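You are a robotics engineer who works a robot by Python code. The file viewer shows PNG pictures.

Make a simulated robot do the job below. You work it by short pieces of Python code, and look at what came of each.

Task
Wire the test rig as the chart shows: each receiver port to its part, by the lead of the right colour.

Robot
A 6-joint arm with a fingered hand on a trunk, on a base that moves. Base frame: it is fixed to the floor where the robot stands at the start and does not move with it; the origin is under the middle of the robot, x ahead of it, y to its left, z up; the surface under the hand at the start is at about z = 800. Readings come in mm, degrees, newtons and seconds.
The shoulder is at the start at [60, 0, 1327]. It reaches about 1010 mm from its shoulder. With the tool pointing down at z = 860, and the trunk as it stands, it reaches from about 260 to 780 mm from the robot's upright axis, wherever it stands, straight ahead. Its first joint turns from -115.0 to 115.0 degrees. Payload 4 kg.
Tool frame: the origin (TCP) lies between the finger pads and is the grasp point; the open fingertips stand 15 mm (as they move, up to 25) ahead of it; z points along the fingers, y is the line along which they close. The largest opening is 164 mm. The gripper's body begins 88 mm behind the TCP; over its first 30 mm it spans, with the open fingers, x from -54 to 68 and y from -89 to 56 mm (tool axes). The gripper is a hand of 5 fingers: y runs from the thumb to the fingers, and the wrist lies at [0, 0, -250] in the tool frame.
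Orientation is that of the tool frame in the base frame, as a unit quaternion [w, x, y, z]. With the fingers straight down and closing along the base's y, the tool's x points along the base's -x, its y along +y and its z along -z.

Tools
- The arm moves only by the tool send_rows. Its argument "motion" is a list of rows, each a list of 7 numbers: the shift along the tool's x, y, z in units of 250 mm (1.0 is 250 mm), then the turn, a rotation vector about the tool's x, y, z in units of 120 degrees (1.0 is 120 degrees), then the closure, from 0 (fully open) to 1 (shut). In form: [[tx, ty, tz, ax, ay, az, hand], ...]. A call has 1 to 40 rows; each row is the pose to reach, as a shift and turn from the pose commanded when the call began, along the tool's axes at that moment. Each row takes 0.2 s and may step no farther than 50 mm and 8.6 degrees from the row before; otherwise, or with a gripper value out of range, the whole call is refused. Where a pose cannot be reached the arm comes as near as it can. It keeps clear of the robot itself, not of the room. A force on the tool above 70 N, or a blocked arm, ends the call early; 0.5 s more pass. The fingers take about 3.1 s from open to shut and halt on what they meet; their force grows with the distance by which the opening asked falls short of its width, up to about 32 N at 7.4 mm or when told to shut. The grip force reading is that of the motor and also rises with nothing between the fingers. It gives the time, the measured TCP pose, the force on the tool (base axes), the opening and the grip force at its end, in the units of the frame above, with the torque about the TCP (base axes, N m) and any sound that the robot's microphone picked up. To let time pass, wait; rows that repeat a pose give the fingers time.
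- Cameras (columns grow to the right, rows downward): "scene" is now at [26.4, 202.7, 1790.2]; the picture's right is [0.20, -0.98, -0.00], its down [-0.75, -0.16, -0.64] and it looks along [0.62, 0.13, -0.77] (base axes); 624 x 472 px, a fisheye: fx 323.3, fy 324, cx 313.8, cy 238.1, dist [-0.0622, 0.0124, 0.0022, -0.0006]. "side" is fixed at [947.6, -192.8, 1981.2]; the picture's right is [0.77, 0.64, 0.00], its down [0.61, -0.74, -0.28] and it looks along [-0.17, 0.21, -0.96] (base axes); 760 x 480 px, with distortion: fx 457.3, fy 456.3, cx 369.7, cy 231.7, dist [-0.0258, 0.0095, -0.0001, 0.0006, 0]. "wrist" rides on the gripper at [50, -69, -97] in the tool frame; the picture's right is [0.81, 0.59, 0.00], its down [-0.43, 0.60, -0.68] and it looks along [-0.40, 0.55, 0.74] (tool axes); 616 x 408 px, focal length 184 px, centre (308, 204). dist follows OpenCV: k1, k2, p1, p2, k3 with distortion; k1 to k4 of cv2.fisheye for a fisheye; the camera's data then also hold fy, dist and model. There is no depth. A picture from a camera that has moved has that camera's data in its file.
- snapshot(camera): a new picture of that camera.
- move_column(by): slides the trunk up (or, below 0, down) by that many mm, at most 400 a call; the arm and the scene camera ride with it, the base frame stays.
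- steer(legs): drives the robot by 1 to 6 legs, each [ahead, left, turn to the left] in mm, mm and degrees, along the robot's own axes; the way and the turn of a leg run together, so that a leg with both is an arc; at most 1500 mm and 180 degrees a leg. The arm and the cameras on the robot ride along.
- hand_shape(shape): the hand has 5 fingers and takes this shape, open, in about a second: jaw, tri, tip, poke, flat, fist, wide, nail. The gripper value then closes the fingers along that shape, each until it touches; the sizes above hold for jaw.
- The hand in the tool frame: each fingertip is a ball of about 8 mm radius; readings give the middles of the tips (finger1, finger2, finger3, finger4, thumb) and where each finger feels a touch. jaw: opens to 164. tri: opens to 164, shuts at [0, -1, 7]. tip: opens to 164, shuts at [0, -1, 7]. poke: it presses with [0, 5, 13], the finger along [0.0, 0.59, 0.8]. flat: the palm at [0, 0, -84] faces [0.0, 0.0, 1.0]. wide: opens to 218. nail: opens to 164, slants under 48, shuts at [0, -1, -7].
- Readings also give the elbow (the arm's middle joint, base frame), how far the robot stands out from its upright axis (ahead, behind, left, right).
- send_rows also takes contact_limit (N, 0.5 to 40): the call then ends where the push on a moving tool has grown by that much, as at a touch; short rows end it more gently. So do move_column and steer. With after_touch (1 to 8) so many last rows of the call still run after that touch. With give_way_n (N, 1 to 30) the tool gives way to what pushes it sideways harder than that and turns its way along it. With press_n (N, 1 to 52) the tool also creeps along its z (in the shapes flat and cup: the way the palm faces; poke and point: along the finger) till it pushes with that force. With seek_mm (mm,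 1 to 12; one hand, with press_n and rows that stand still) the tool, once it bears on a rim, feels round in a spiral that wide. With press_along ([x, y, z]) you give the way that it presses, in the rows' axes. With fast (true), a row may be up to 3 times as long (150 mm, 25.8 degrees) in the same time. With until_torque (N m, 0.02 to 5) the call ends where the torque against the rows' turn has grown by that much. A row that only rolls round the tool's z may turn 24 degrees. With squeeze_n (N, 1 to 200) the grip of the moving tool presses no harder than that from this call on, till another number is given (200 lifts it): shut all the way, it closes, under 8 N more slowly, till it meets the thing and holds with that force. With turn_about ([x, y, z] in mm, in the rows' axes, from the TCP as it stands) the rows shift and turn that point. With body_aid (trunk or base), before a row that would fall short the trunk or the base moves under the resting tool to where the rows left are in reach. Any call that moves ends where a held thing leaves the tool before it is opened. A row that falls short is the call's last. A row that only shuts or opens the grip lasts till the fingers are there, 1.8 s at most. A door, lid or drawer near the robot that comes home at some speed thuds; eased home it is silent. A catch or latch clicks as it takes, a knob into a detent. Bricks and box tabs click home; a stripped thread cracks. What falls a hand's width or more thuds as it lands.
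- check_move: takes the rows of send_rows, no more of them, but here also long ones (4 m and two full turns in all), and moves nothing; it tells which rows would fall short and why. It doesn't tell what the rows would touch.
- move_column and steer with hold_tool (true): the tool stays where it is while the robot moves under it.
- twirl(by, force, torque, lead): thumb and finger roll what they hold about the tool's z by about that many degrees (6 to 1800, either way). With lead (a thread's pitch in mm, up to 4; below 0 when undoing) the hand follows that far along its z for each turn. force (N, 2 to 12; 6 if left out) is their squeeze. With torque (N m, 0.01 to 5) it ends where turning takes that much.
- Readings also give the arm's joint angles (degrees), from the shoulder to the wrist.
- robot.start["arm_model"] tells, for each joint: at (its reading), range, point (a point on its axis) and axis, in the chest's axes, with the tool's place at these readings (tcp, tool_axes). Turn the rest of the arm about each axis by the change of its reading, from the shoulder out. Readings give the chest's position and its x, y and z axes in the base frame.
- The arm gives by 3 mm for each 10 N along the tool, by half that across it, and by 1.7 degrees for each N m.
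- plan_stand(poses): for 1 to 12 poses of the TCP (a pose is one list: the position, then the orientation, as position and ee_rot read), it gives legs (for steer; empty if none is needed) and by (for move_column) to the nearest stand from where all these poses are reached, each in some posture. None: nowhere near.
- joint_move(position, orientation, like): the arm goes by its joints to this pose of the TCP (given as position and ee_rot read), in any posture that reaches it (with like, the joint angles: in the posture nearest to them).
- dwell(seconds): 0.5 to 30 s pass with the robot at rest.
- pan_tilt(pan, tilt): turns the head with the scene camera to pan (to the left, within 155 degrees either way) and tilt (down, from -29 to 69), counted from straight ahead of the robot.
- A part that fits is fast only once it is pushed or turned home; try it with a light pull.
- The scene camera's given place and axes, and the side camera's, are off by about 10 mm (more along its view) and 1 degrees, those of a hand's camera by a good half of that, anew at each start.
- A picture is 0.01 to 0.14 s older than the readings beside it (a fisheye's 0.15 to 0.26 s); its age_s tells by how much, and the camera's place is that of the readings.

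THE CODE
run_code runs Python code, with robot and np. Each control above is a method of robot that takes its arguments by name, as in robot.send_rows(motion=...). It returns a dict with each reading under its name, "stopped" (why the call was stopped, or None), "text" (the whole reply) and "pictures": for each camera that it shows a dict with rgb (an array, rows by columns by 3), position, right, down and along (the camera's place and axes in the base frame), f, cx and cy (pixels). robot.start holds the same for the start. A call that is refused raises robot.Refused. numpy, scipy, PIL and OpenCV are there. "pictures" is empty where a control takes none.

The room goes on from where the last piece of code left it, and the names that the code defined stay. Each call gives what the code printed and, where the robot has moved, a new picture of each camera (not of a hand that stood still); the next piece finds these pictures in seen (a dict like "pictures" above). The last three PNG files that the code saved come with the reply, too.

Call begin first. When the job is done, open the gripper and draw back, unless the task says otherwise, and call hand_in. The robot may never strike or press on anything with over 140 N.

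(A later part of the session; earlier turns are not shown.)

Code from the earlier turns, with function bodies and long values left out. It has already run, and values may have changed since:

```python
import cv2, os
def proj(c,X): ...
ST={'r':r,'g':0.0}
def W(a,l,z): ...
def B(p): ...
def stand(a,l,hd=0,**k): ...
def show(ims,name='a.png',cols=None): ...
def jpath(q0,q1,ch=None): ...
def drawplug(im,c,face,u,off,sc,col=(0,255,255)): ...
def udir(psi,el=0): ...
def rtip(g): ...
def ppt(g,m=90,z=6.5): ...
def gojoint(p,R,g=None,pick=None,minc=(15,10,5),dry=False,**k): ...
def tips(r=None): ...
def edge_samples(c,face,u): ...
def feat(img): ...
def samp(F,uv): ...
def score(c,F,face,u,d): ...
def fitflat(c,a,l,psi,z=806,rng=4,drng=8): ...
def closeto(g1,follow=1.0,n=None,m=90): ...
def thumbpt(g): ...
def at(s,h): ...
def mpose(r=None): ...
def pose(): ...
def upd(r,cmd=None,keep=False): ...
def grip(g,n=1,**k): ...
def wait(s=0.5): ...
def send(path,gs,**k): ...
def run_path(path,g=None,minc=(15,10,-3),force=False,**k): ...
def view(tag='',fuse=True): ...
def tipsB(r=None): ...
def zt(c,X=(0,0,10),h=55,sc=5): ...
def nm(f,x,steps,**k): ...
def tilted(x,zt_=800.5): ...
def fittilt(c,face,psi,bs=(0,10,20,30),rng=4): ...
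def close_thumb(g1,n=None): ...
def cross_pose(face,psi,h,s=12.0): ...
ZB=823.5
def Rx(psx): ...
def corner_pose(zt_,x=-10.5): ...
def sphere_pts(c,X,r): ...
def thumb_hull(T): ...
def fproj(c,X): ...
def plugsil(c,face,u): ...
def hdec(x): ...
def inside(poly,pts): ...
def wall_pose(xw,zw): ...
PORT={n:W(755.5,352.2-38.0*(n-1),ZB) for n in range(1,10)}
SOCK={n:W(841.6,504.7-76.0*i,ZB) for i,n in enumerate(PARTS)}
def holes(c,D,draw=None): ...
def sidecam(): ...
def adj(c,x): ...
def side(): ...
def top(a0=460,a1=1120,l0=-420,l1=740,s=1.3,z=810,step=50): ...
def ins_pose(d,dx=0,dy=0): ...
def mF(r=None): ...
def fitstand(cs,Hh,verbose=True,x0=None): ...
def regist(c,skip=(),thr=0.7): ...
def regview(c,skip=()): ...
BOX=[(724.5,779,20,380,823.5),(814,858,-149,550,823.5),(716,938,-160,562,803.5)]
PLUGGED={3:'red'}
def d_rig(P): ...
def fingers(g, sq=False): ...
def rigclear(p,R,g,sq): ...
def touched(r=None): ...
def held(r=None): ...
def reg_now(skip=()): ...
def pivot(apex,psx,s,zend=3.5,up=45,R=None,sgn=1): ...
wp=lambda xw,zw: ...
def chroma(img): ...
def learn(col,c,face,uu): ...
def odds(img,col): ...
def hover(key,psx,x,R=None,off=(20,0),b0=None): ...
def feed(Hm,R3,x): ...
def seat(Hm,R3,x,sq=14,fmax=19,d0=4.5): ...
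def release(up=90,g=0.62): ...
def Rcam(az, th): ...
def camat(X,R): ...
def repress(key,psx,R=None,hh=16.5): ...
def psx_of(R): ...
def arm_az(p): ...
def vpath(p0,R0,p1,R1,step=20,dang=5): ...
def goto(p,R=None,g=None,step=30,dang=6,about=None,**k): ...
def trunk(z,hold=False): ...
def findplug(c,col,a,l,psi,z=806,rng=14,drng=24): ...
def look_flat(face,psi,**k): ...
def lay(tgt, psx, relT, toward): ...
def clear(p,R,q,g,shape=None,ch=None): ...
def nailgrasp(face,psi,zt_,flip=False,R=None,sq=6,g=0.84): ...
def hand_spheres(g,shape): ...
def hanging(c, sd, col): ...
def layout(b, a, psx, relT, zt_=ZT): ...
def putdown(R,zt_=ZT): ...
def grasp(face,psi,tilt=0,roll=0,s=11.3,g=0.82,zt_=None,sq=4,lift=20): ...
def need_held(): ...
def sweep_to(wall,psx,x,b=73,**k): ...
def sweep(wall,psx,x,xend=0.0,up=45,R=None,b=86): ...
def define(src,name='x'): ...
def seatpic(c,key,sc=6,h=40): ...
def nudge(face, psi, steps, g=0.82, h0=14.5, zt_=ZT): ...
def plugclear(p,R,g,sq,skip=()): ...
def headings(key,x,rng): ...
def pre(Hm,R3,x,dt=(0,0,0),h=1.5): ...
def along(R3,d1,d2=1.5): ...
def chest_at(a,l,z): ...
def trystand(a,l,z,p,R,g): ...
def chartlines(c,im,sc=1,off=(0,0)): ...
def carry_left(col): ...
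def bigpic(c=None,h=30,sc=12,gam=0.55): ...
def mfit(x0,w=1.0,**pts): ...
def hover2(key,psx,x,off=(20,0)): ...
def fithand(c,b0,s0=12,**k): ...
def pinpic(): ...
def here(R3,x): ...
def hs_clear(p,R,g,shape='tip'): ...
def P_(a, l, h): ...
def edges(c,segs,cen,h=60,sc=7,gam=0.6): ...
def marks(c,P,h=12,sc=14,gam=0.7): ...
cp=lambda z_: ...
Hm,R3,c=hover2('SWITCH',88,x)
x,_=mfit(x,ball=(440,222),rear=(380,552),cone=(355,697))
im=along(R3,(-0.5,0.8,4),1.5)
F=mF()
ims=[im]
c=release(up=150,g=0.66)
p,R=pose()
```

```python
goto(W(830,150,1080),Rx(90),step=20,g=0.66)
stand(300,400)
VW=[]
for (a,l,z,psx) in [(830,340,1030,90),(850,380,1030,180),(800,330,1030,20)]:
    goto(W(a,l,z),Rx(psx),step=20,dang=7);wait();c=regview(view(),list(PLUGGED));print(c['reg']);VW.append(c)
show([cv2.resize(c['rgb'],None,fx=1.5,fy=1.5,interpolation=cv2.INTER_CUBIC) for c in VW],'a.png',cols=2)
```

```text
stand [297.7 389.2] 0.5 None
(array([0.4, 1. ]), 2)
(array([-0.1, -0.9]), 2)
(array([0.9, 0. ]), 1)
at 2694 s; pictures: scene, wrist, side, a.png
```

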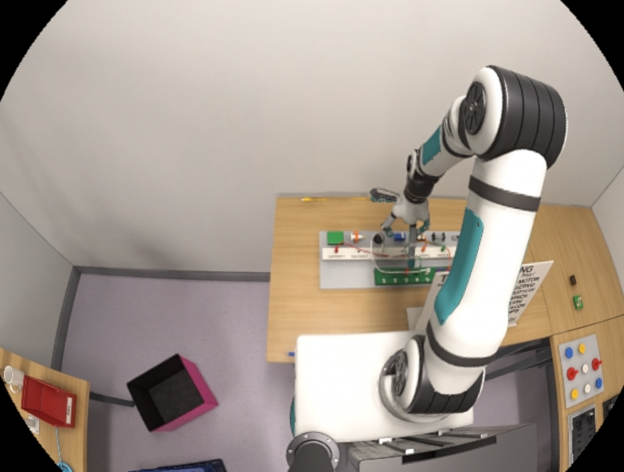

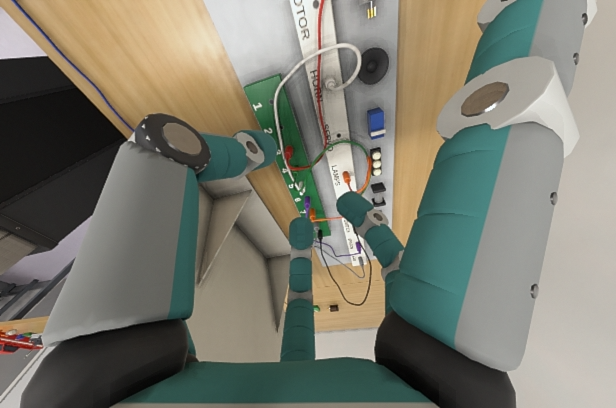

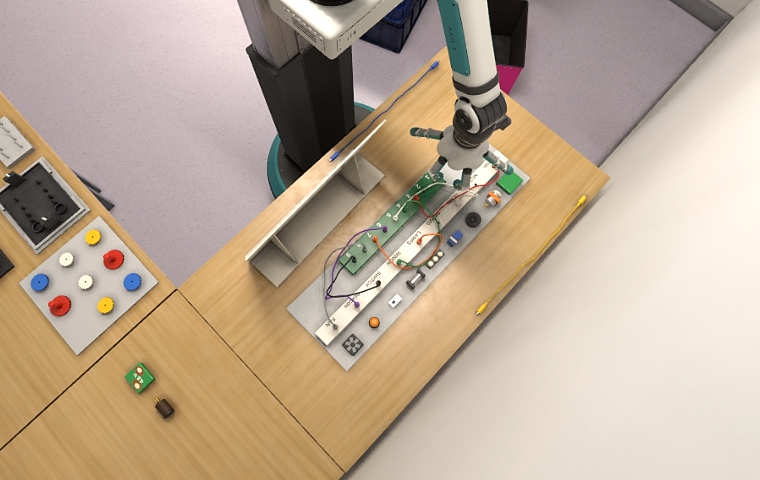

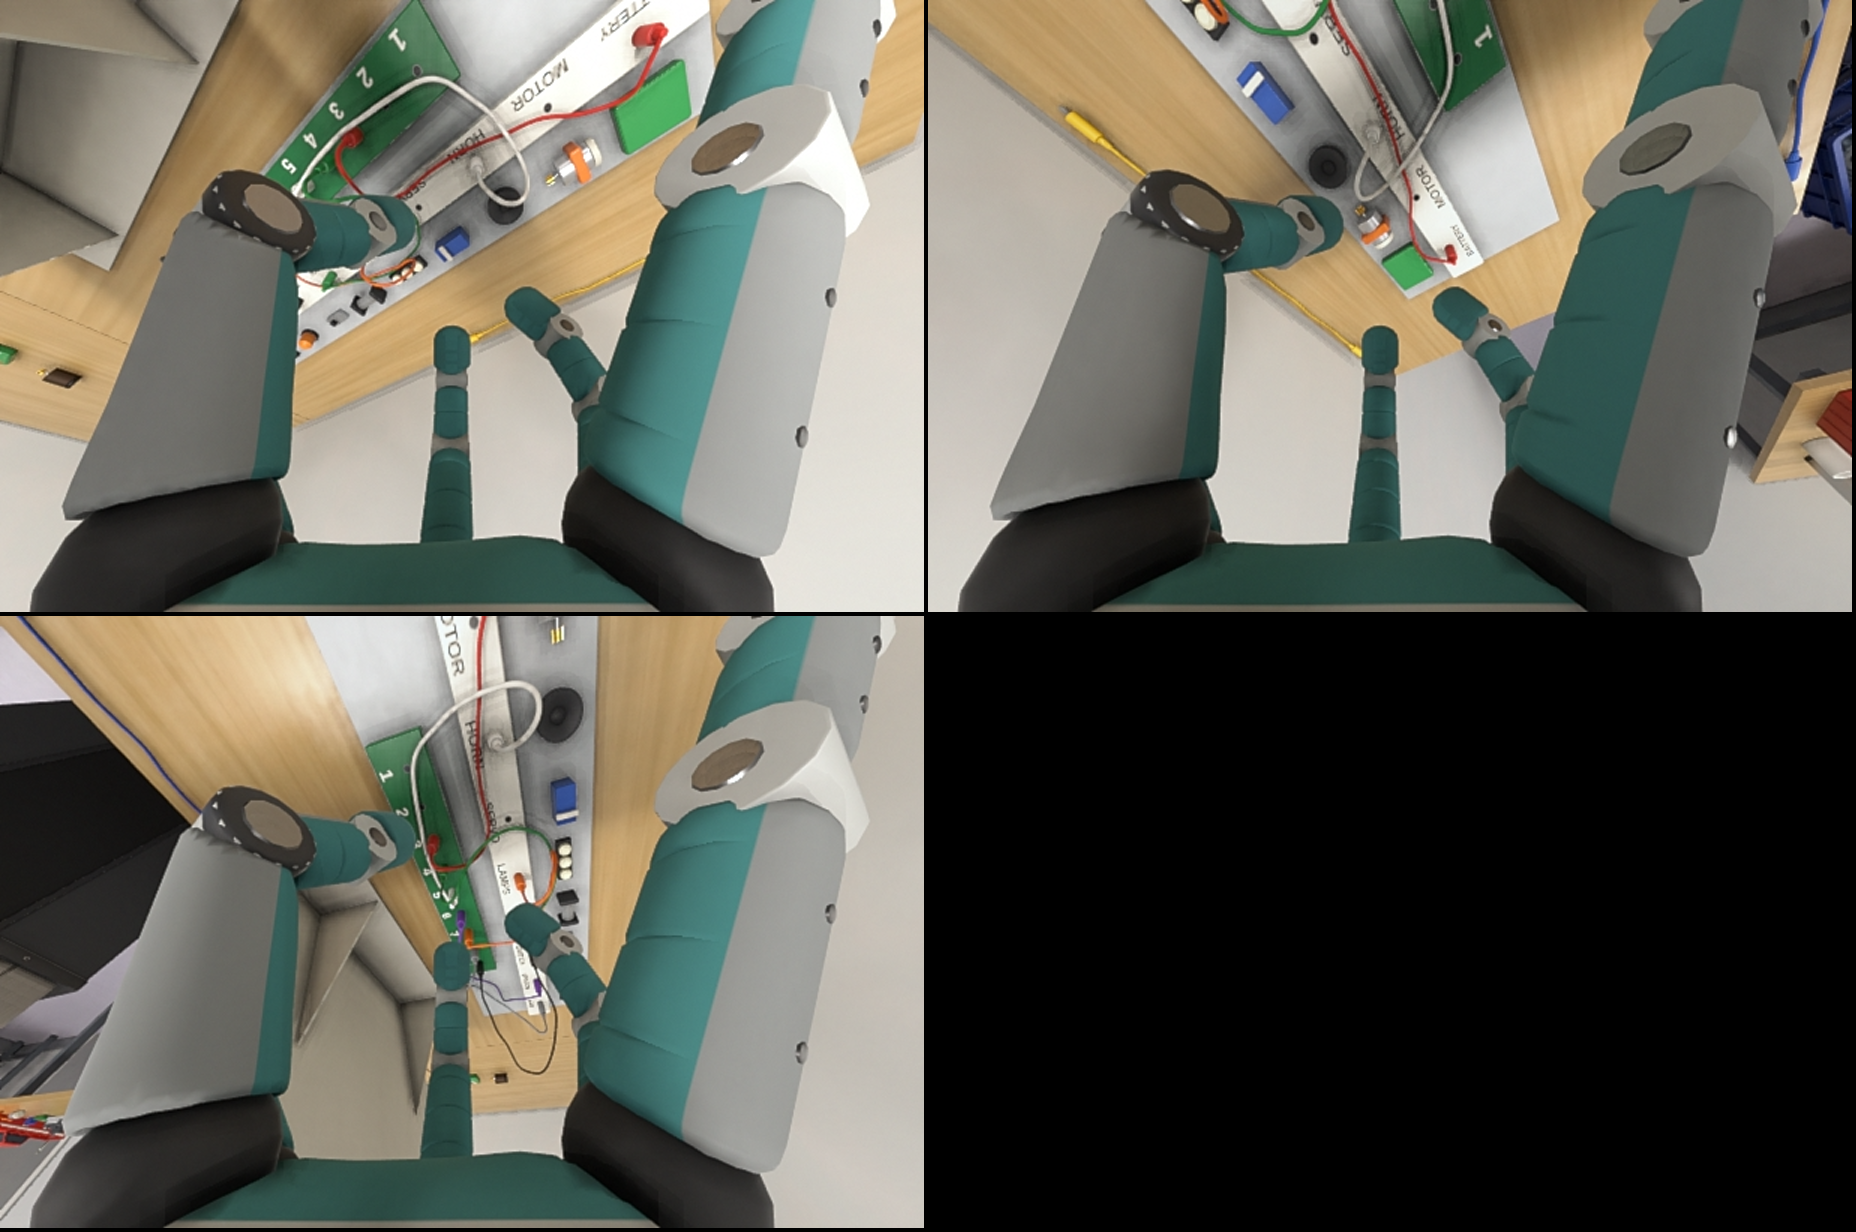

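```python
from scipy.interpolate import CubicSpline
from scipy.optimize import least_squares
def pl(P,off): return (np.array(P,float)-off+0.5)/1.5-0.5
def dense(P,n=3):
    P=np.array(P,float);s=np.r_[0,np.cumsum(np.linalg.norm(np.diff(P,axis=0),axis=1))];return CubicSpline(s,P)(np.linspace(0,s[-1],n*len(P)))
def fitcord(obs,init,n=160):
    init=np.array([W(*q) for q in init]);K=len(init);t=np.linspace(0,1,K);tt=np.linspace(0,1,n)
    def cur(v): return CubicSpline(t,np.vstack([init[0],v.reshape(-1,3),init[-1]]))(tt)
    def res(v):
        C=cur(v);r=[]
        for c,P,wt in obs:
            Q=proj(c,C);A=Q[:-1];D=Q[1:]-A;E=P[:,None]-A[None];k=np.clip((E*D).sum(2)/((D*D).sum(1)+1e-9),0,1);r.append(wt*np.linalg.norm(E-k[...,None]*D,axis=2).min(1))
        sl=np.linalg.norm(np.diff(C,axis=0),axis=1);r.append(1.0*(sl-sl.mean()));r.append(2.0*np.diff(C,2,axis=0).ravel())
        return np.concatenate(r)
    s_=least_squares(res,init[1:-1].ravel(),loss='soft_l1',max_nfev=60);C=cur(s_.x)
    print('len',round(np.linalg.norm(np.diff(C,axis=0),axis=1).sum()),'cost',round(s_.cost,1));return C
sd=side()
sp=lambda P:proj(sd,np.array([W(a,l,810) for a,l in P]))
o0,o1,o2=np.array([0,0]),np.array([928,0]),np.array([0,616])
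obsW=[(VW[0],dense(pl([(310,160),(335,127),(370,101),(410,82),(440,79),(470,95),(500,128),(522,165),(527,190),(515,203),(497,197),(482,178)],o0)),1),
(VW[1],dense(pl([(1438,0),(1448,30),(1450,70),(1442,110),(1420,150),(1392,185),(1368,200),(1357,188),(1361,160)],o1)),1),
(VW[2],dense(pl([(436,880),(423,840),(415,790),(418,750),(440,715),(480,692),(520,683),(539,698),(536,725),(515,745)],o2)),1),
(sd,dense(sp([(744,230),(740,270),(743,310),(752,350),(775,377),(815,394),(850,408),(863,414)])),1)]
CW=fitcord(obsW,[(755,200,858),(750,240,875),(750,290,870),(757,335,865),(790,360,880),(835,378,900),(862,375,905),(850,355,885),(841,352,858)])
obsR=[(VW[0],np.vstack([dense(pl([(652,65),(635,93),(605,107),(560,115),(520,124),(480,148),(440,172),(405,195)],o0)),dense(pl([(365,198),(345,180),(338,155)],o0))]),1),
(VW[1],dense(pl([(1430,258),(1414,243),(1412,205),(1407,170),(1395,130),(1375,80),(1350,35),(1330,0)],o1)),1),
(VW[2],dense(pl([(484,616),(480,660),(478,720),(478,770),(485,815),(488,840),(475,860),(455,870),(437,866)],o2)),1),
(sd,dense(sp([(855,515),(868,495),(866,468),(843,437),(832,385),(822,345),(819,300),(812,277),(790,275),(765,285)])),1)]
CR=fitcord(obsR,[(841,505,858),(865,485,862),(855,440,842),(838,390,830),(825,340,826),(820,290,830),(800,265,850),(770,268,872),(755,276,858)])
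obsG=[(VW[0],dense(pl([(385,197),(412,210),(418,235),(408,262),(385,283),(345,285)],o0)),1),
(VW[1],dense(pl([(1328,0),(1310,22),(1275,33),(1245,25),(1225,5)],o1)),1),
(VW[2],dense(pl([(465,865),(490,838),(520,828),(545,840),(555,865),(548,890)],o2)),1),
(sd,dense(sp([(743,260),(755,283),(780,289),(820,287),(850,273),(875,250),(890,200),(882,160),(855,140)])),1)]
CG=fitcord(obsG,[(755,238,858),(757,250,885),(790,265,880),(835,262,875),(875,235,870),(892,190,870),(880,150,878),(850,128,880),(841,125,858)])
for n,C in (('white',CW),('red',CR),('green',CG)): print(n,B(C[::10]).round().astype(int).tolist())
for k in (1,2,'MOTOR','SERVO'):
    H=B((PORT|SOCK)[k]);print(k,[(n,(B(C)[i]-H).round().tolist()) for n,C in (('white',CW),('red',CR),('green',CG)) for i in [np.linalg.norm(B(C)[:,:2]-H[:2],axis=1).argmin()]])
ims=[]
for c in VW:
    im=cv2.resize(c['rgb'],None,fx=1.5,fy=1.5,interpolation=cv2.INTER_CUBIC)
    for C in (CW,CR,CG):
        for u,v in (proj(c,C[::2])+0.5)*1.5-0.5: cv2.circle(im,(int(round(u)),int(round(v))),1,(0,255,255),-1)
    ims.append(im[:380,200:780])
show(ims,'a.png')
```

```text
len 373 cost 61.1
len 365 cost 72.4
len 332 cost 27.9
white [[755, 200, 858], [748, 220, 846], [743, 240, 833], [741, 261, 823], [742, 283, 817], [747, 307, 818], [753, 331, 822], [762, 353, 827], [777, 370, 831], [797, 381, 835], [822, 388, 843], [845, 391, 859], [863, 388, 877], [871, 379, 888], [869, 367, 890], [858, 356, 879]]
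red [[841, 505, 858], [864, 492, 848], [870, 475, 838], [864, 457, 830], [854, 438, 825], [844, 418, 826], [836, 396, 829], [831, 374, 834], [826, 351, 834], [821, 329, 830], [818, 306, 826], [818, 283, 832], [814, 265, 844], [800, 258, 860], [781, 260, 873], [764, 267, 874]]
green [[755, 238, 858], [756, 248, 876], [768, 257, 882], [785, 265, 879], [802, 271, 868], [817, 274, 852], [832, 272, 837], [851, 265, 829], [869, 253, 825], [881, 236, 822], [887, 216, 822], [891, 194, 825], [890, 173, 829], [882, 154, 832], [869, 140, 836], [854, 130, 845]]
1 [('white', [5.0, -4.0, 3.0]), ('red', [67.0, -15.0, 8.0]), ('green', [31.0, -86.0, 55.0])]
2 [('white', [-6.0, 2.0, -4.0]), ('red', [-0.0, -38.0, 34.0]), ('green', [22.0, -52.0, 58.0])]
MOTOR [('white', [1.0, -38.0, 34.0]), ('red', [6.0, -3.0, 1.0]), ('green', [-18.0, -155.0, 20.0])]
SERVO [('white', [-1.0, 75.0, 34.0]), ('red', [-24.0, 2.0, 10.0]), ('green', [-2.0, -7.0, 10.0])]
at 2694 s; pictures: a.png
```

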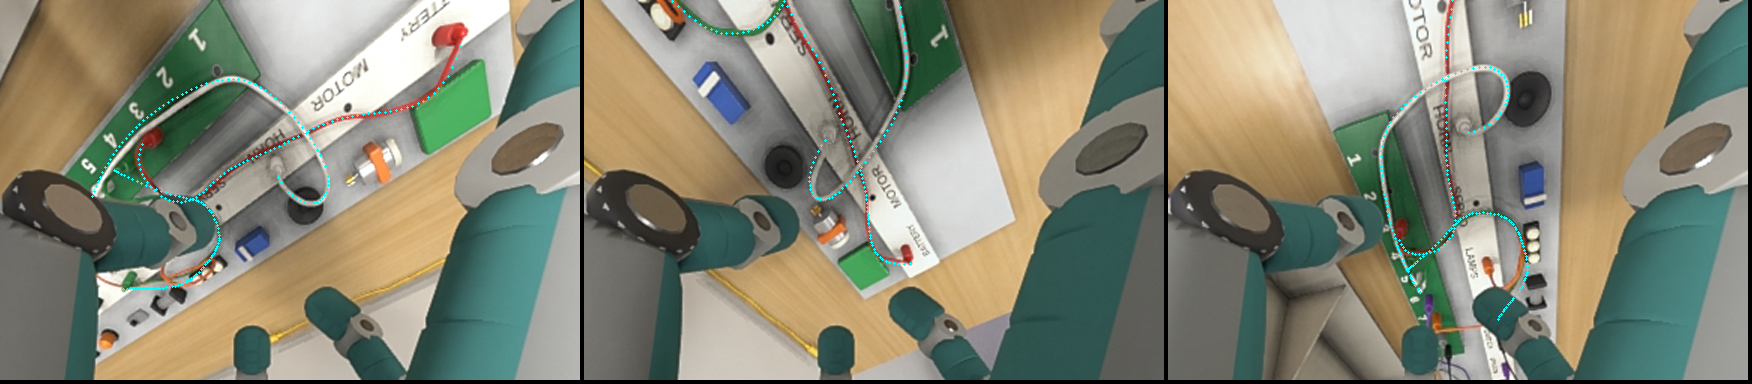

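```python
def rake_prep(a,l,psx,g,zs,h=30,R=None):
    R=Rx(psx) if R is None else R
    grip(g,2,squeeze_n=200);T=np.array(ST['r']['fingertips']);FG_=(T[1]+T[2])/2
    return (lambda a_,l_,h_:W(a_,l_,zs+h_)-R@FG_),R
g=0.85
PP,R=rake_prep(0,0,58,g,ZB)
a0,l0=769.5,342
d=np.array([np.cos(np.radians(148)),np.sin(np.radians(148))])
for k in (0,16,34): print(rigclear(PP(a0+k*d[0],l0+k*d[1],8.8),R,g,False),plugclear(PP(a0+k*d[0],l0+k*d[1],8.8),R,g,False))
goto(PP(a0,l0,110),R,step=15,dang=6,g=g);goto(PP(a0,l0,32),R,step=8);reg_now()
ims=[zt(view(fuse=False),h=70,sc=4)]
goto(PP(a0,l0,14),R,step=3,contact_limit=3);r=goto(PP(a0,l0,6),R,step=1.0,contact_limit=2.0);wait();print(tipsB()[[1,2,4]],mF())
ims.append(zt(view(fuse=False),h=70,sc=4));show(ims,'a.png')
```

```text
[-0.7 29.5] 24.2
[-0.7 33.8] 27.4
[-0.7 33.8] 36.1
reg (array([0.2, 0.2]), 1)
STOPPED stopped in row 7: the force on the tool changed by as much as was aske
[[777.1 352.7 834. ]
 [764.5 333.3 834.6]
 [740.8 362.  834.8]] [0.1 0.3 0.4]
at 2704 s; pictures: scene, wrist, side, a.png
```

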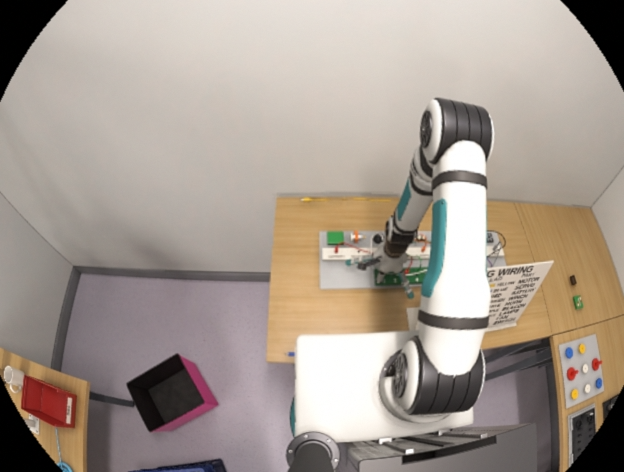

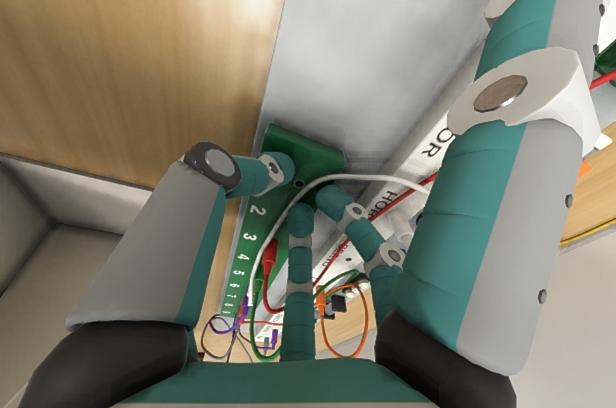

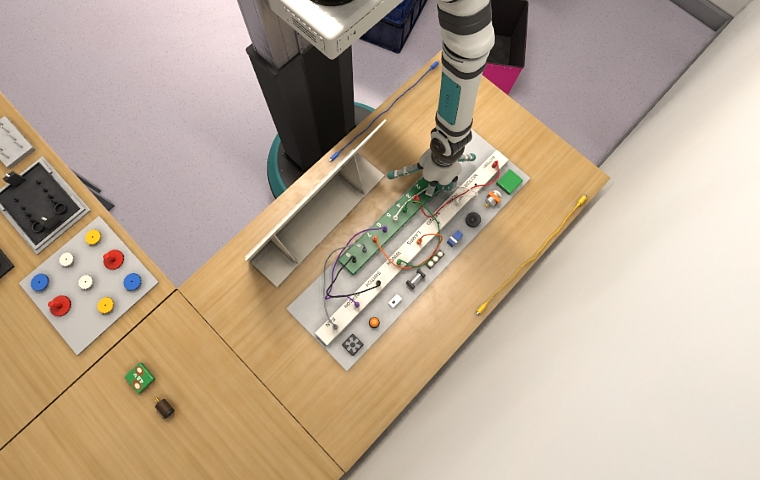

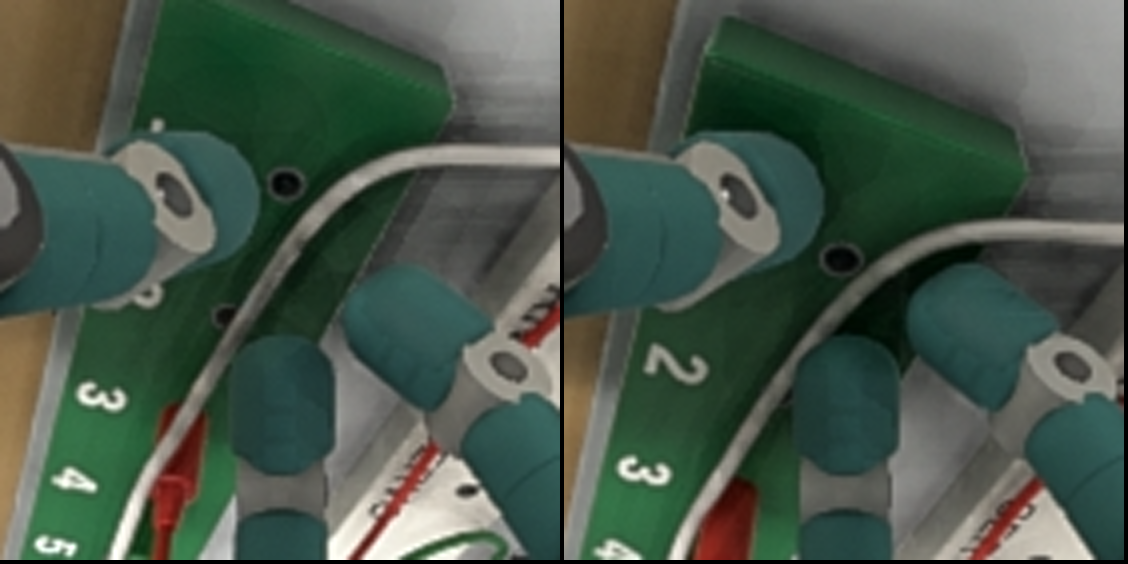

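```python
p,_=pose();goto(p-[0,0,1.8],R,step=0.9);wait();print(tipsB()[[1,2,4],2],mF())
p,_=pose();dd=W(d[0],d[1],0)-W(0,0,0);ims=[]
r=goto(p+dd*18,R,step=2.5,contact_limit=4);wait();ims.append(zt(view(fuse=False),h=90,sc=3))
r=goto(p+dd*34,R,step=2.5,contact_limit=4);wait();ims.append(zt(view(fuse=False),h=90,sc=3));print(mF())
upd(robot.dwell(seconds=3),keep=True)
p,_=pose();goto(p-dd*5+[0,0,3],R,step=2);goto(p-dd*5+[0,0,40],R,step=6);wait();ims.append(zt(view(fuse=False),h=90,sc=3))
show(ims,'a.png')
```

```text
[832.8 833.2 833.9] [ 1.2 -0.4  4.3]
STOPPED stopped in row 4: the force on the tool changed by as much as was aske
STOPPED stopped in row 7: the force on the tool changed by as much as was aske
[0.6 0.2 3.9]
at 2716 s; pictures: scene, wrist, side, a.png
```

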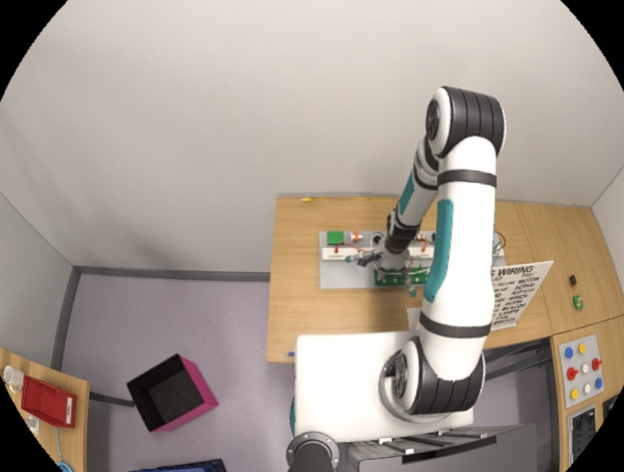

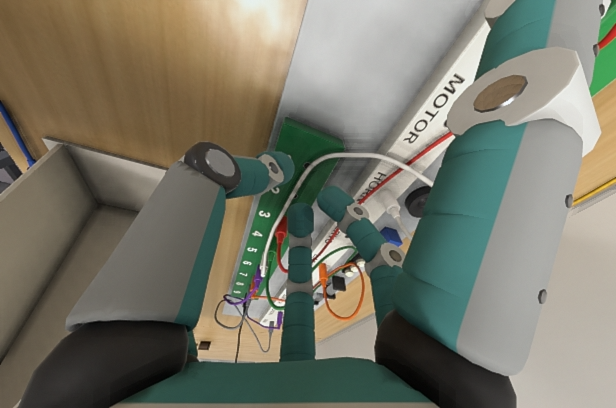

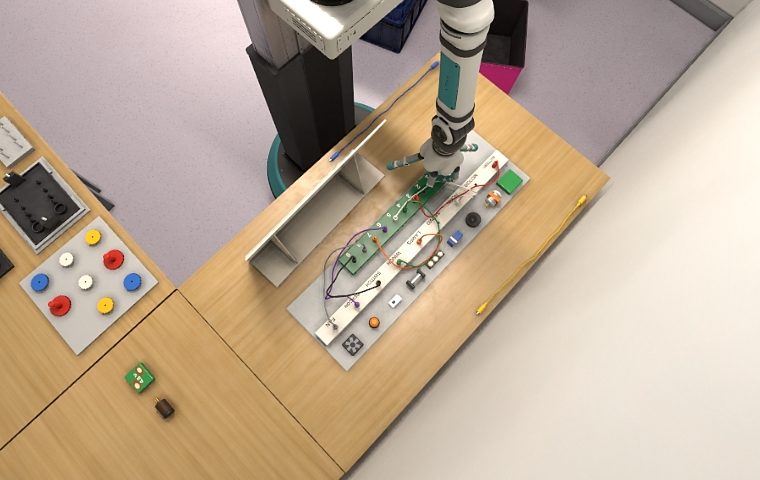

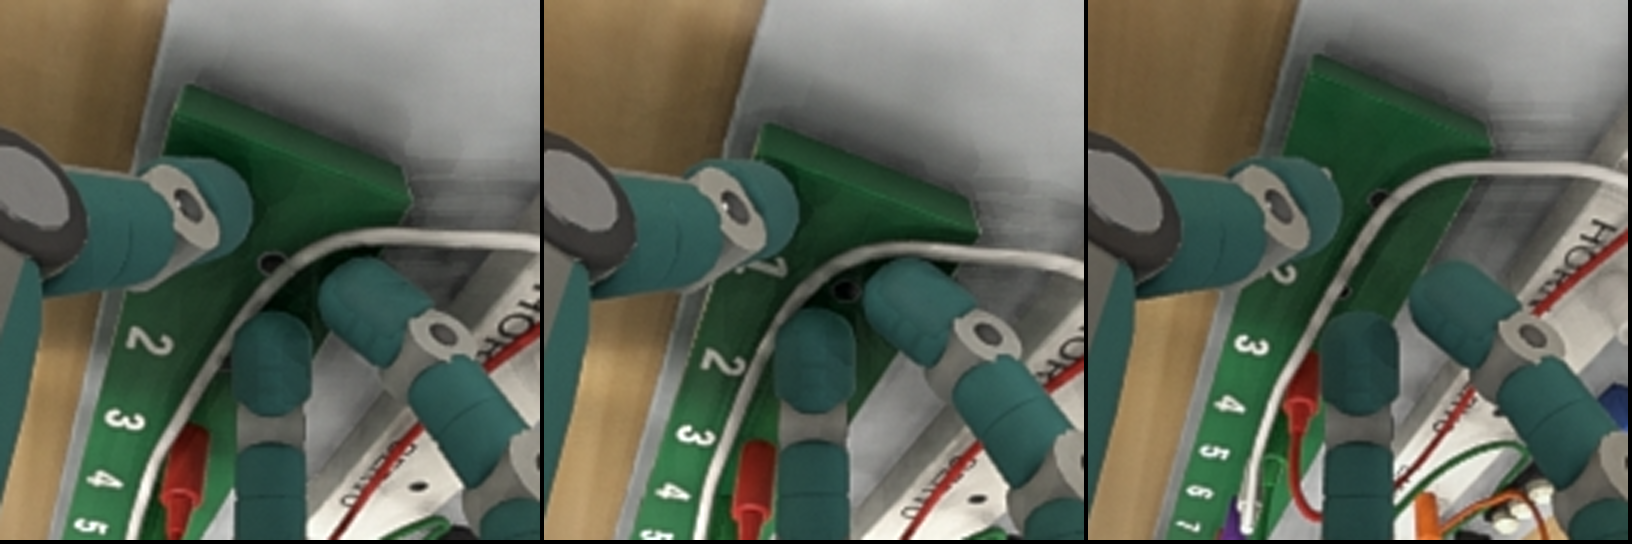

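```python
p,R=pose();goto(p+[0,0,70],R,step=10);goto(W(770,470,1000),Rx(20),step=15)
r=upd(robot.hand_shape(shape='poke'));ST['g']=0.0
print(r['fingertips'],r['finger_gap'])
print(BOX)
```

```text
[[24.0, -8.0, -31.1], [14.4, 21.4, -31.4], [-15.4, 19.3, -31.6], [-22.0, -7.0, -30.9], [-0.3, 4.0, 4.6]] 0.2
[(724.5, 779, 20, 380, 823.5), (814, 858, -149, 550, 823.5), (716, 938, -160, 562, 805.5), (875, 923, np.float64(475.7), np.float64(533.7), 824), (879, 919, np.float64(398.7), np.float64(458.7), 836), (878, 920, np.float64(331.7), np.float64(373.7), 824), (887, 911, np.float64(251.70000000000005), np.float64(301.70000000000005), 838), (889, 909, np.float64(171.7), np.float64(229.7), 824), (884, 914, np.float64(97.69999999999997), np.float64(151.7), 832), (888, 910, np.float64(30.699999999999996), np.float64(66.69999999999999), 832), (884, 914, np.float64(-42.300000000000026), np.float64(-12.300000000000022), 838), (878, 920, np.float64(-124.30000000000001), np.float64(-82.30000000000001), 822)]
at 2721 s; pictures: scene, wrist, side
```

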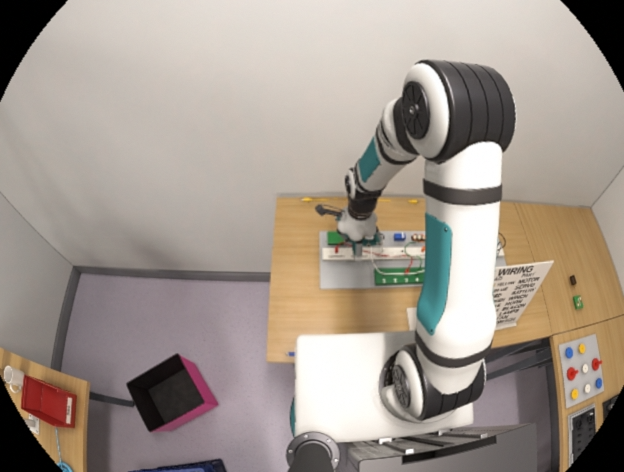

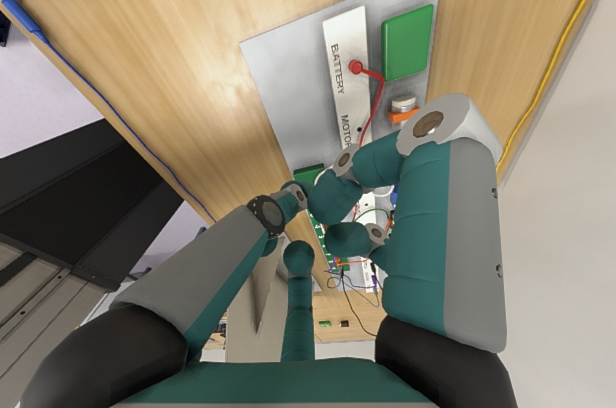

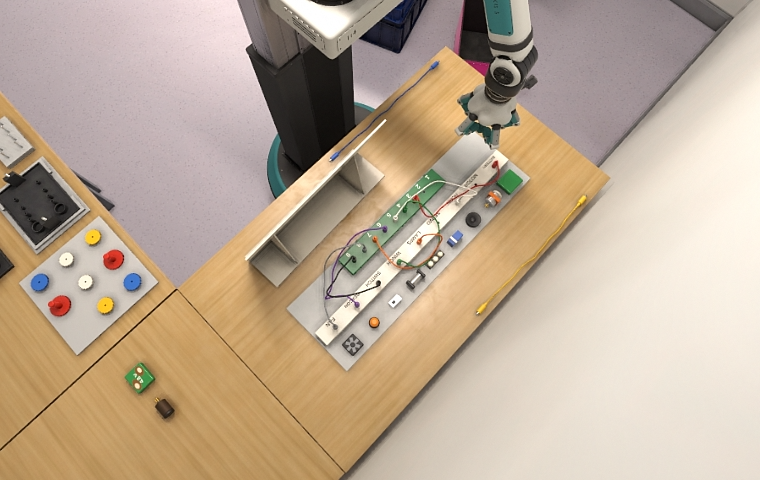

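```python
r=upd(robot.hand_shape(shape='tip'));ST['g']=0.0;grip(0.8,3)
from scipy.optimize import minimize
def resamp(C,N):
    s=np.r_[0,np.cumsum(np.linalg.norm(np.diff(C,axis=0),axis=1))];t=np.linspace(0,s[-1],N+1);return np.c_[[np.interp(t,s,C[:,i]) for i in range(3)]].T
BX=np.array([[float(v) for v in b] for b in BOX]+[[400,1100,-500,720,801]])
def rod(X0,Lg,clampA,clampB,caps=(),cage=None,L=365,it=1500):
    # bench frame; ends fixed; clamped ends leave straight up
    N=len(X0)-1;ds=L/N;A,Bq=X0[0],X0[-1];up=np.array([0,0,1.])
    def f(v):
        X=np.vstack([A,v.reshape(-1,3),Bq]);G=np.zeros_like(X);D=np.diff(X,axis=0);l=np.linalg.norm(D,axis=1);T=D/l[:,None];gT=np.zeros_like(T)
        E=(1-(T[1:]*T[:-1]).sum(1)).sum()/ds;gT[1:]-=T[:-1]/ds;gT[:-1]-=T[1:]/ds
        if clampA: E+=2*(1-T[0]@up)/ds;gT[0]-=2*up/ds
        if clampB: E+=2*(1+T[-1]@up)/ds;gT[-1]+=2*up/ds
        ks=0.02;gD=(gT-T*(gT*T).sum(1)[:,None])/l[:,None]+ks*(l-ds)[:,None]*T;E+=0.5*ks*((l-ds)**2).sum();G[1:]+=gD;G[:-1]-=gD
        w=ds/Lg**3;E+=w*(X[:,2]-850).sum();G[:,2]+=w;kc=0.004
        for a0,a1,l0,l1,zt_ in BX:
            e=np.c_[np.maximum(a0-X[:,0],X[:,0]-a1),np.maximum(l0-X[:,1],X[:,1]-l1),X[:,2]-zt_];sg=np.c_[np.sign(X[:,0]-(a0+a1)/2),np.sign(X[:,1]-(l0+l1)/2),np.ones(N+1)]
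            o=np.maximum(e,0);do=np.linalg.norm(o,axis=1);ins=do==0;n=np.where(ins[:,None],np.eye(3)[e.argmax(1)],o/(do[:,None]+1e-9))*sg;d=np.where(ins,e.max(1),do)-1.6;m=np.minimum(d,0);E+=0.5*kc*(m**2).sum();G+=kc*m[:,None]*n
        for P,Q,r_ in caps:
            for fr in (0,0.5):
                Y=X[:-1]*(1-fr)+X[1:]*fr;k=np.clip((Y-P)@(Q-P)/((Q-P)@(Q-P)),0,1);V=Y-P-k[:,None]*(Q-P);d=np.linalg.norm(V,axis=1);m=np.minimum(d-r_-1.6,0);E+=0.5*kc*(m**2).sum();g_=kc*m[:,None]*V/(d[:,None]+1e-9);G[:-1]+=g_*(1-fr);G[1:]+=g_*fr
        if cage is not None:
            k=np.clip(((cage-X[:-1])*D).sum(1)/l**2,0,1);V=X[:-1]+k[:,None]*D-cage;i=(V**2).sum(1).argmin();E+=0.5*kc*V[i]@V[i];G[i]+=kc*V[i]*(1-k[i]);G[i+1]+=kc*V[i]*k[i]
        return E*1e3,G[1:-1].ravel()*1e3
    s_=minimize(f,X0[1:-1].ravel(),jac=True,method='L-BFGS-B',options=dict(maxiter=it,maxcor=30));return np.vstack([A,s_.x.reshape(-1,3),Bq]),s_.fun
posts=lambda ks:[(B((PORT|SOCK)[k]),B((PORT|SOCK)[k])+[0,0,h],r_) for k in ks for h,r_ in ((22,6),(34,3))]
import time;t0=time.time()
X0=resamp(B(CW),36);X0[0]=B(PORT[5])+[0,0,34];X0[-1]=B(SOCK['HORN'])+[0,0,34]
for Lg in (50,70,100):
    X,E=rod(X0,Lg,False,True,posts([3,4]));print(Lg,round(E,1),X[::4].round().astype(int).tolist(),round(time.time()-t0,1))
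print(X0[::4].round().astype(int).tolist())
```

```text
50 45.4 [[756, 200, 858], [748, 234, 836], [747, 273, 826], [756, 312, 825], [771, 350, 826], [791, 385, 819], [817, 413, 827], [840, 413, 858], [845, 381, 880], [842, 353, 858]] 1.0
70 35.7 [[756, 200, 858], [735, 227, 835], [718, 258, 816], [709, 295, 803], [712, 335, 806], [728, 367, 825], [753, 380, 854], [783, 378, 879], [820, 364, 886], [842, 353, 858]] 2.6
100 38.7 [[756, 200, 858], [734, 227, 837], [714, 260, 823], [701, 298, 824], [703, 335, 840], [720, 360, 866], [750, 371, 891], [788, 368, 903], [825, 359, 892], [842, 353, 858]] 4.0
[[756, 200, 858], [744, 234, 837], [741, 271, 819], [748, 311, 818], [761, 350, 826], [789, 378, 833], [827, 389, 846], [859, 390, 872], [866, 363, 888], [842, 353, 858]]
at 2726 s; pictures: scene, wrist, side
```

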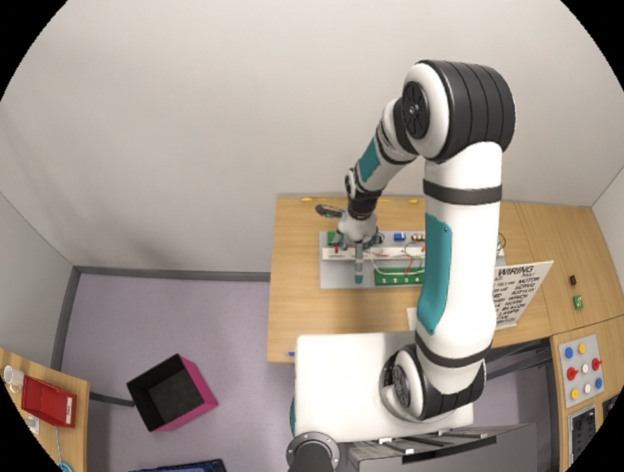

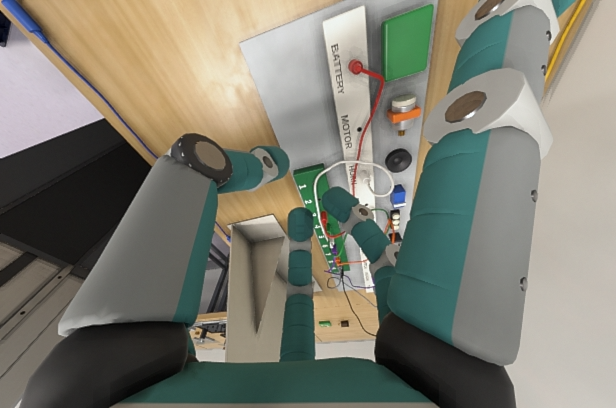

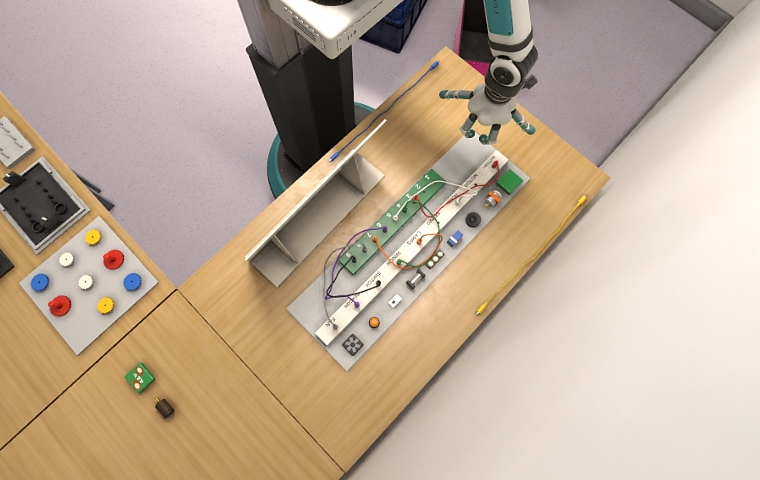

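```python
H=SOCK['HORN'];GT=np.array([0,0,6.3])
def cordclear(p,R,g,sq,C):
    return round(float(min((np.linalg.norm((S[:,:3]@R.T+p)[:,None]-C[None],axis=2)-S[:,3:4]-1.6).min() for S in fingers(g,sq))),1)
for psx in range(0,360,10):
    R3=Rx(psx);G=H+[0,0,18]-R3@GT
    print(psx,'rig',[round(float(rigclear(G,R3,g,s)[1]),1) for g,s in ((0.72,False),(1,True))],'plugs',plugclear(G,R3,0.72,False,('HORN',)),plugclear(G,R3,1,True,('HORN',)),'cords',[cordclear(G,R3,0.75,False,C) for C in (CW[:-12],CR,CG)])
```

```text
0 rig [26.5, 12.5] plugs 55.2 58.5 cords [-6.6, 1.0, 31.1]
10 rig [25.3, 3.1] plugs 59.4 62.7 cords [-7.9, -0.8, 28.4]
20 rig [17.8, -0.2] plugs 63.1 58.9 cords [-7.0, -2.2, 27.5]
30 rig [12.9, -0.2] plugs 45.6 42.0 cords [-3.8, -1.7, 28.5]
40 rig [12.8, -0.2] plugs 26.1 25.3 cords [-0.1, -0.1, 31.5]
50 rig [7.3, -0.1] plugs 7.3 10.4 cords [3.7, 1.7, 31.0]
60 rig [-9.1, 3.2] plugs -9.1 3.2 cords [7.9, -8.1, 13.7]
70 rig [8.6, 11.4] plugs 8.6 11.4 cords [10.3, -1.5, -2.5]
80 rig [19.0, 12.3] plugs 19.0 26.6 cords [6.0, -7.6, -6.0]
90 rig [26.4, 12.4] plugs 35.7 43.3 cords [2.6, 3.6, 7.3]
100 rig [25.1, 12.3] plugs 25.1 42.3 cords [-0.9, 3.0, 20.2]
110 rig [20.8, 12.3] plugs 20.8 39.9 cords [-4.5, 1.7, 31.6]
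120 rig [23.2, 12.6] plugs 30.2 45.4 cords [-4.6, 0.4, 25.8]
130 rig [12.5, 2.3] plugs 47.2 56.6 cords [-5.1, -0.2, 25.3]
140 rig [10.8, -2.2] plugs 54.1 57.5 cords [-6.8, 0.3, 32.9]
150 rig [13.0, -2.2] plugs 57.5 60.8 cords [-6.9, 0.3, 29.2]
160 rig [21.8, 0.8] plugs 62.4 65.6 cords [-8.0, -1.8, 27.7]
170 rig [25.3, 9.4] plugs 52.7 48.8 cords [-5.2, -2.1, 27.8]
180 rig [25.3, 12.3] plugs 33.9 31.9 cords [-3.9, -0.9, 30.1]
190 rig [14.6, 12.3] plugs 14.6 16.0 cords [-4.9, 1.0, 34.0]
200 rig [-4.1, 4.4] plugs -4.1 4.4 cords [-4.6, -3.0, 20.5]
210 rig [1.3, 6.6] plugs 1.3 6.6 cords [-6.9, -1.9, 3.7]
220 rig [14.5, 9.1] plugs 14.5 20.2 cords [-6.2, -5.6, -9.8]
230 rig [22.5, 1.1] plugs 28.4 36.5 cords [-7.9, -1.7, 2.0]
240 rig [15.1, -0.2] plugs 30.2 45.4 cords [-5.8, -2.1, 15.0]
250 rig [12.8, -0.2] plugs 20.8 39.9 cords [-2.4, -1.2, 27.6]
260 rig [12.8, -0.2] plugs 25.1 42.3 cords [1.4, 0.6, 28.1]
270 rig [13.7, 2.5] plugs 39.9 51.7 cords [5.3, -0.1, 24.3]
280 rig [11.1, -2.2] plugs 25.1 42.3 cords [9.7, -0.1, 29.9]
290 rig [11.1, -2.2] plugs 20.8 39.9 cords [8.5, 1.4, 30.4]
300 rig [18.0, -1.7] plugs 30.2 45.4 cords [4.5, 4.2, 28.1]
310 rig [27.5, 5.5] plugs 47.2 56.9 cords [1.7, 3.7, 27.5]
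320 rig [35.9, 17.1] plugs 62.0 65.7 cords [-2.6, 2.6, 29.0]
330 rig [41.3, 17.5] plugs 57.1 60.5 cords [-5.0, 1.2, 32.3]
340 rig [43.0, 18.9] plugs 54.0 57.3 cords [-3.6, 0.0, 36.9]
350 rig [35.3, 18.3] plugs 53.3 56.6 cords [-6.2, -0.2, 36.1]
at 2726 s; pictures: none, as the robot has not moved
```

```python
R3=Rx(90);G=H+[0,0,16]-R3@GT
goto(H+[0,0,150],R3,step=15,dang=6,g=0.72);goto(H+[0,0,85],R3,step=10);reg_now()
goto(G+[0,0,20],R3,step=6,g=0.72,contact_limit=4);goto(G,R3,step=3,contact_limit=4);wait()
c=view(fuse=False);show([zt(c,h=110,sc=3),zt(c,h=42,sc=7)],'a.png');tips()
```

```text
reg (array([ 0.6, -0.1]), 1)
gap 44.9 ff 0.1 F [-0.2, 0.2, 0.8] tips [[109.2, -36.0, -8.7], [18.7, 25.1, 5.8], [-18.6, 24.6, 7.0], [-112.3, -35.6, -11.1], [0.2, -30.5, 6.4]] touch None stop None
at 2736 s; pictures: scene, wrist, side, a.png
```

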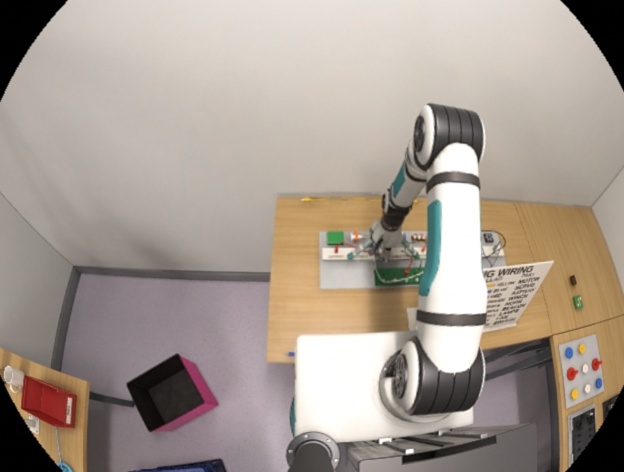

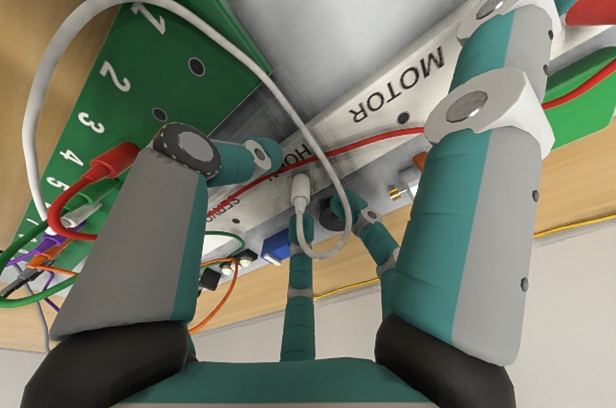

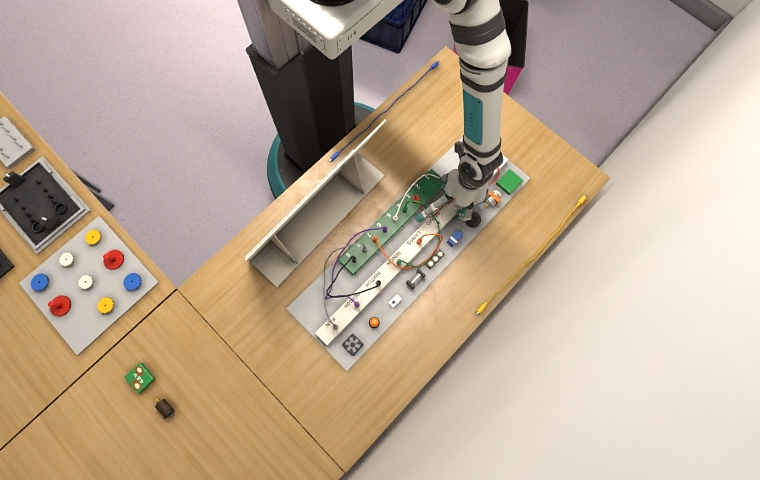

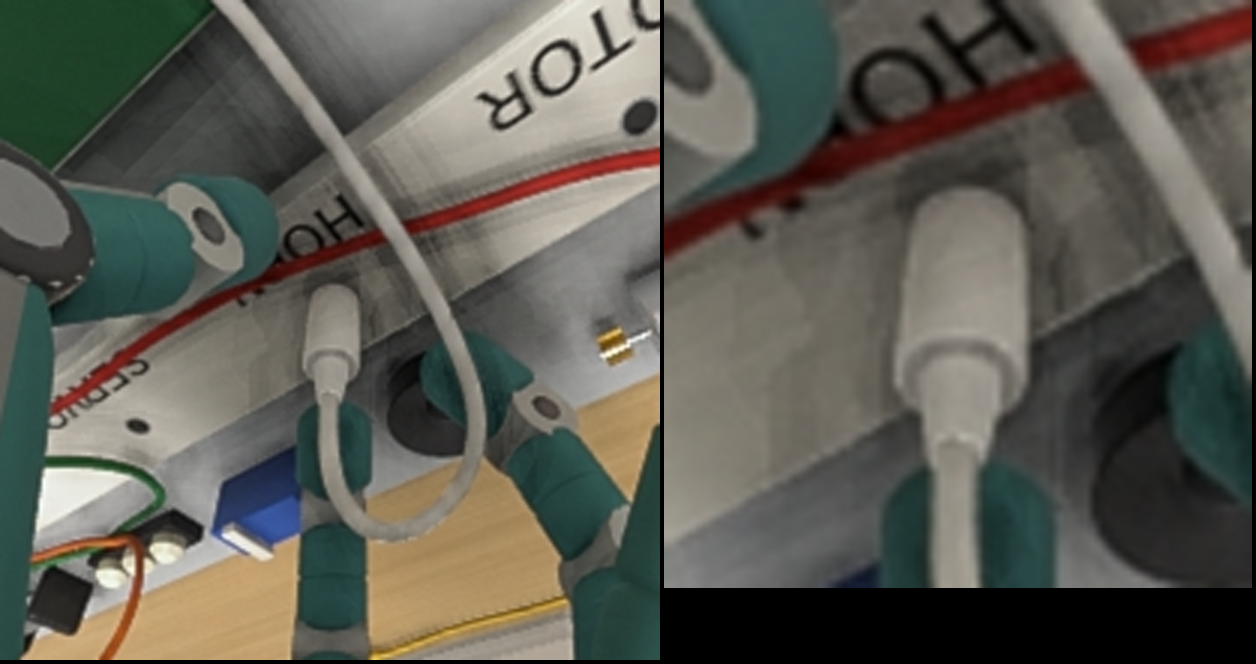

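```python
goto(G+[0,0,40],R3,step=5,contact_limit=4);goto(G+[0,0,150],R3,step=10,contact_limit=4)
goto(W(830,340,1030),R3,step=12);upd(robot.dwell(seconds=5),keep=True)
c=regview(view(),list(PLUGGED));VW=[c]
show([cv2.resize(c['rgb'],None,fx=1.5,fy=1.5,interpolation=cv2.INTER_CUBIC),top(640,960,150,600,s=1.9)],'a.png')
```

```text
at 2749 s; pictures: scene, wrist, side, a.png
```

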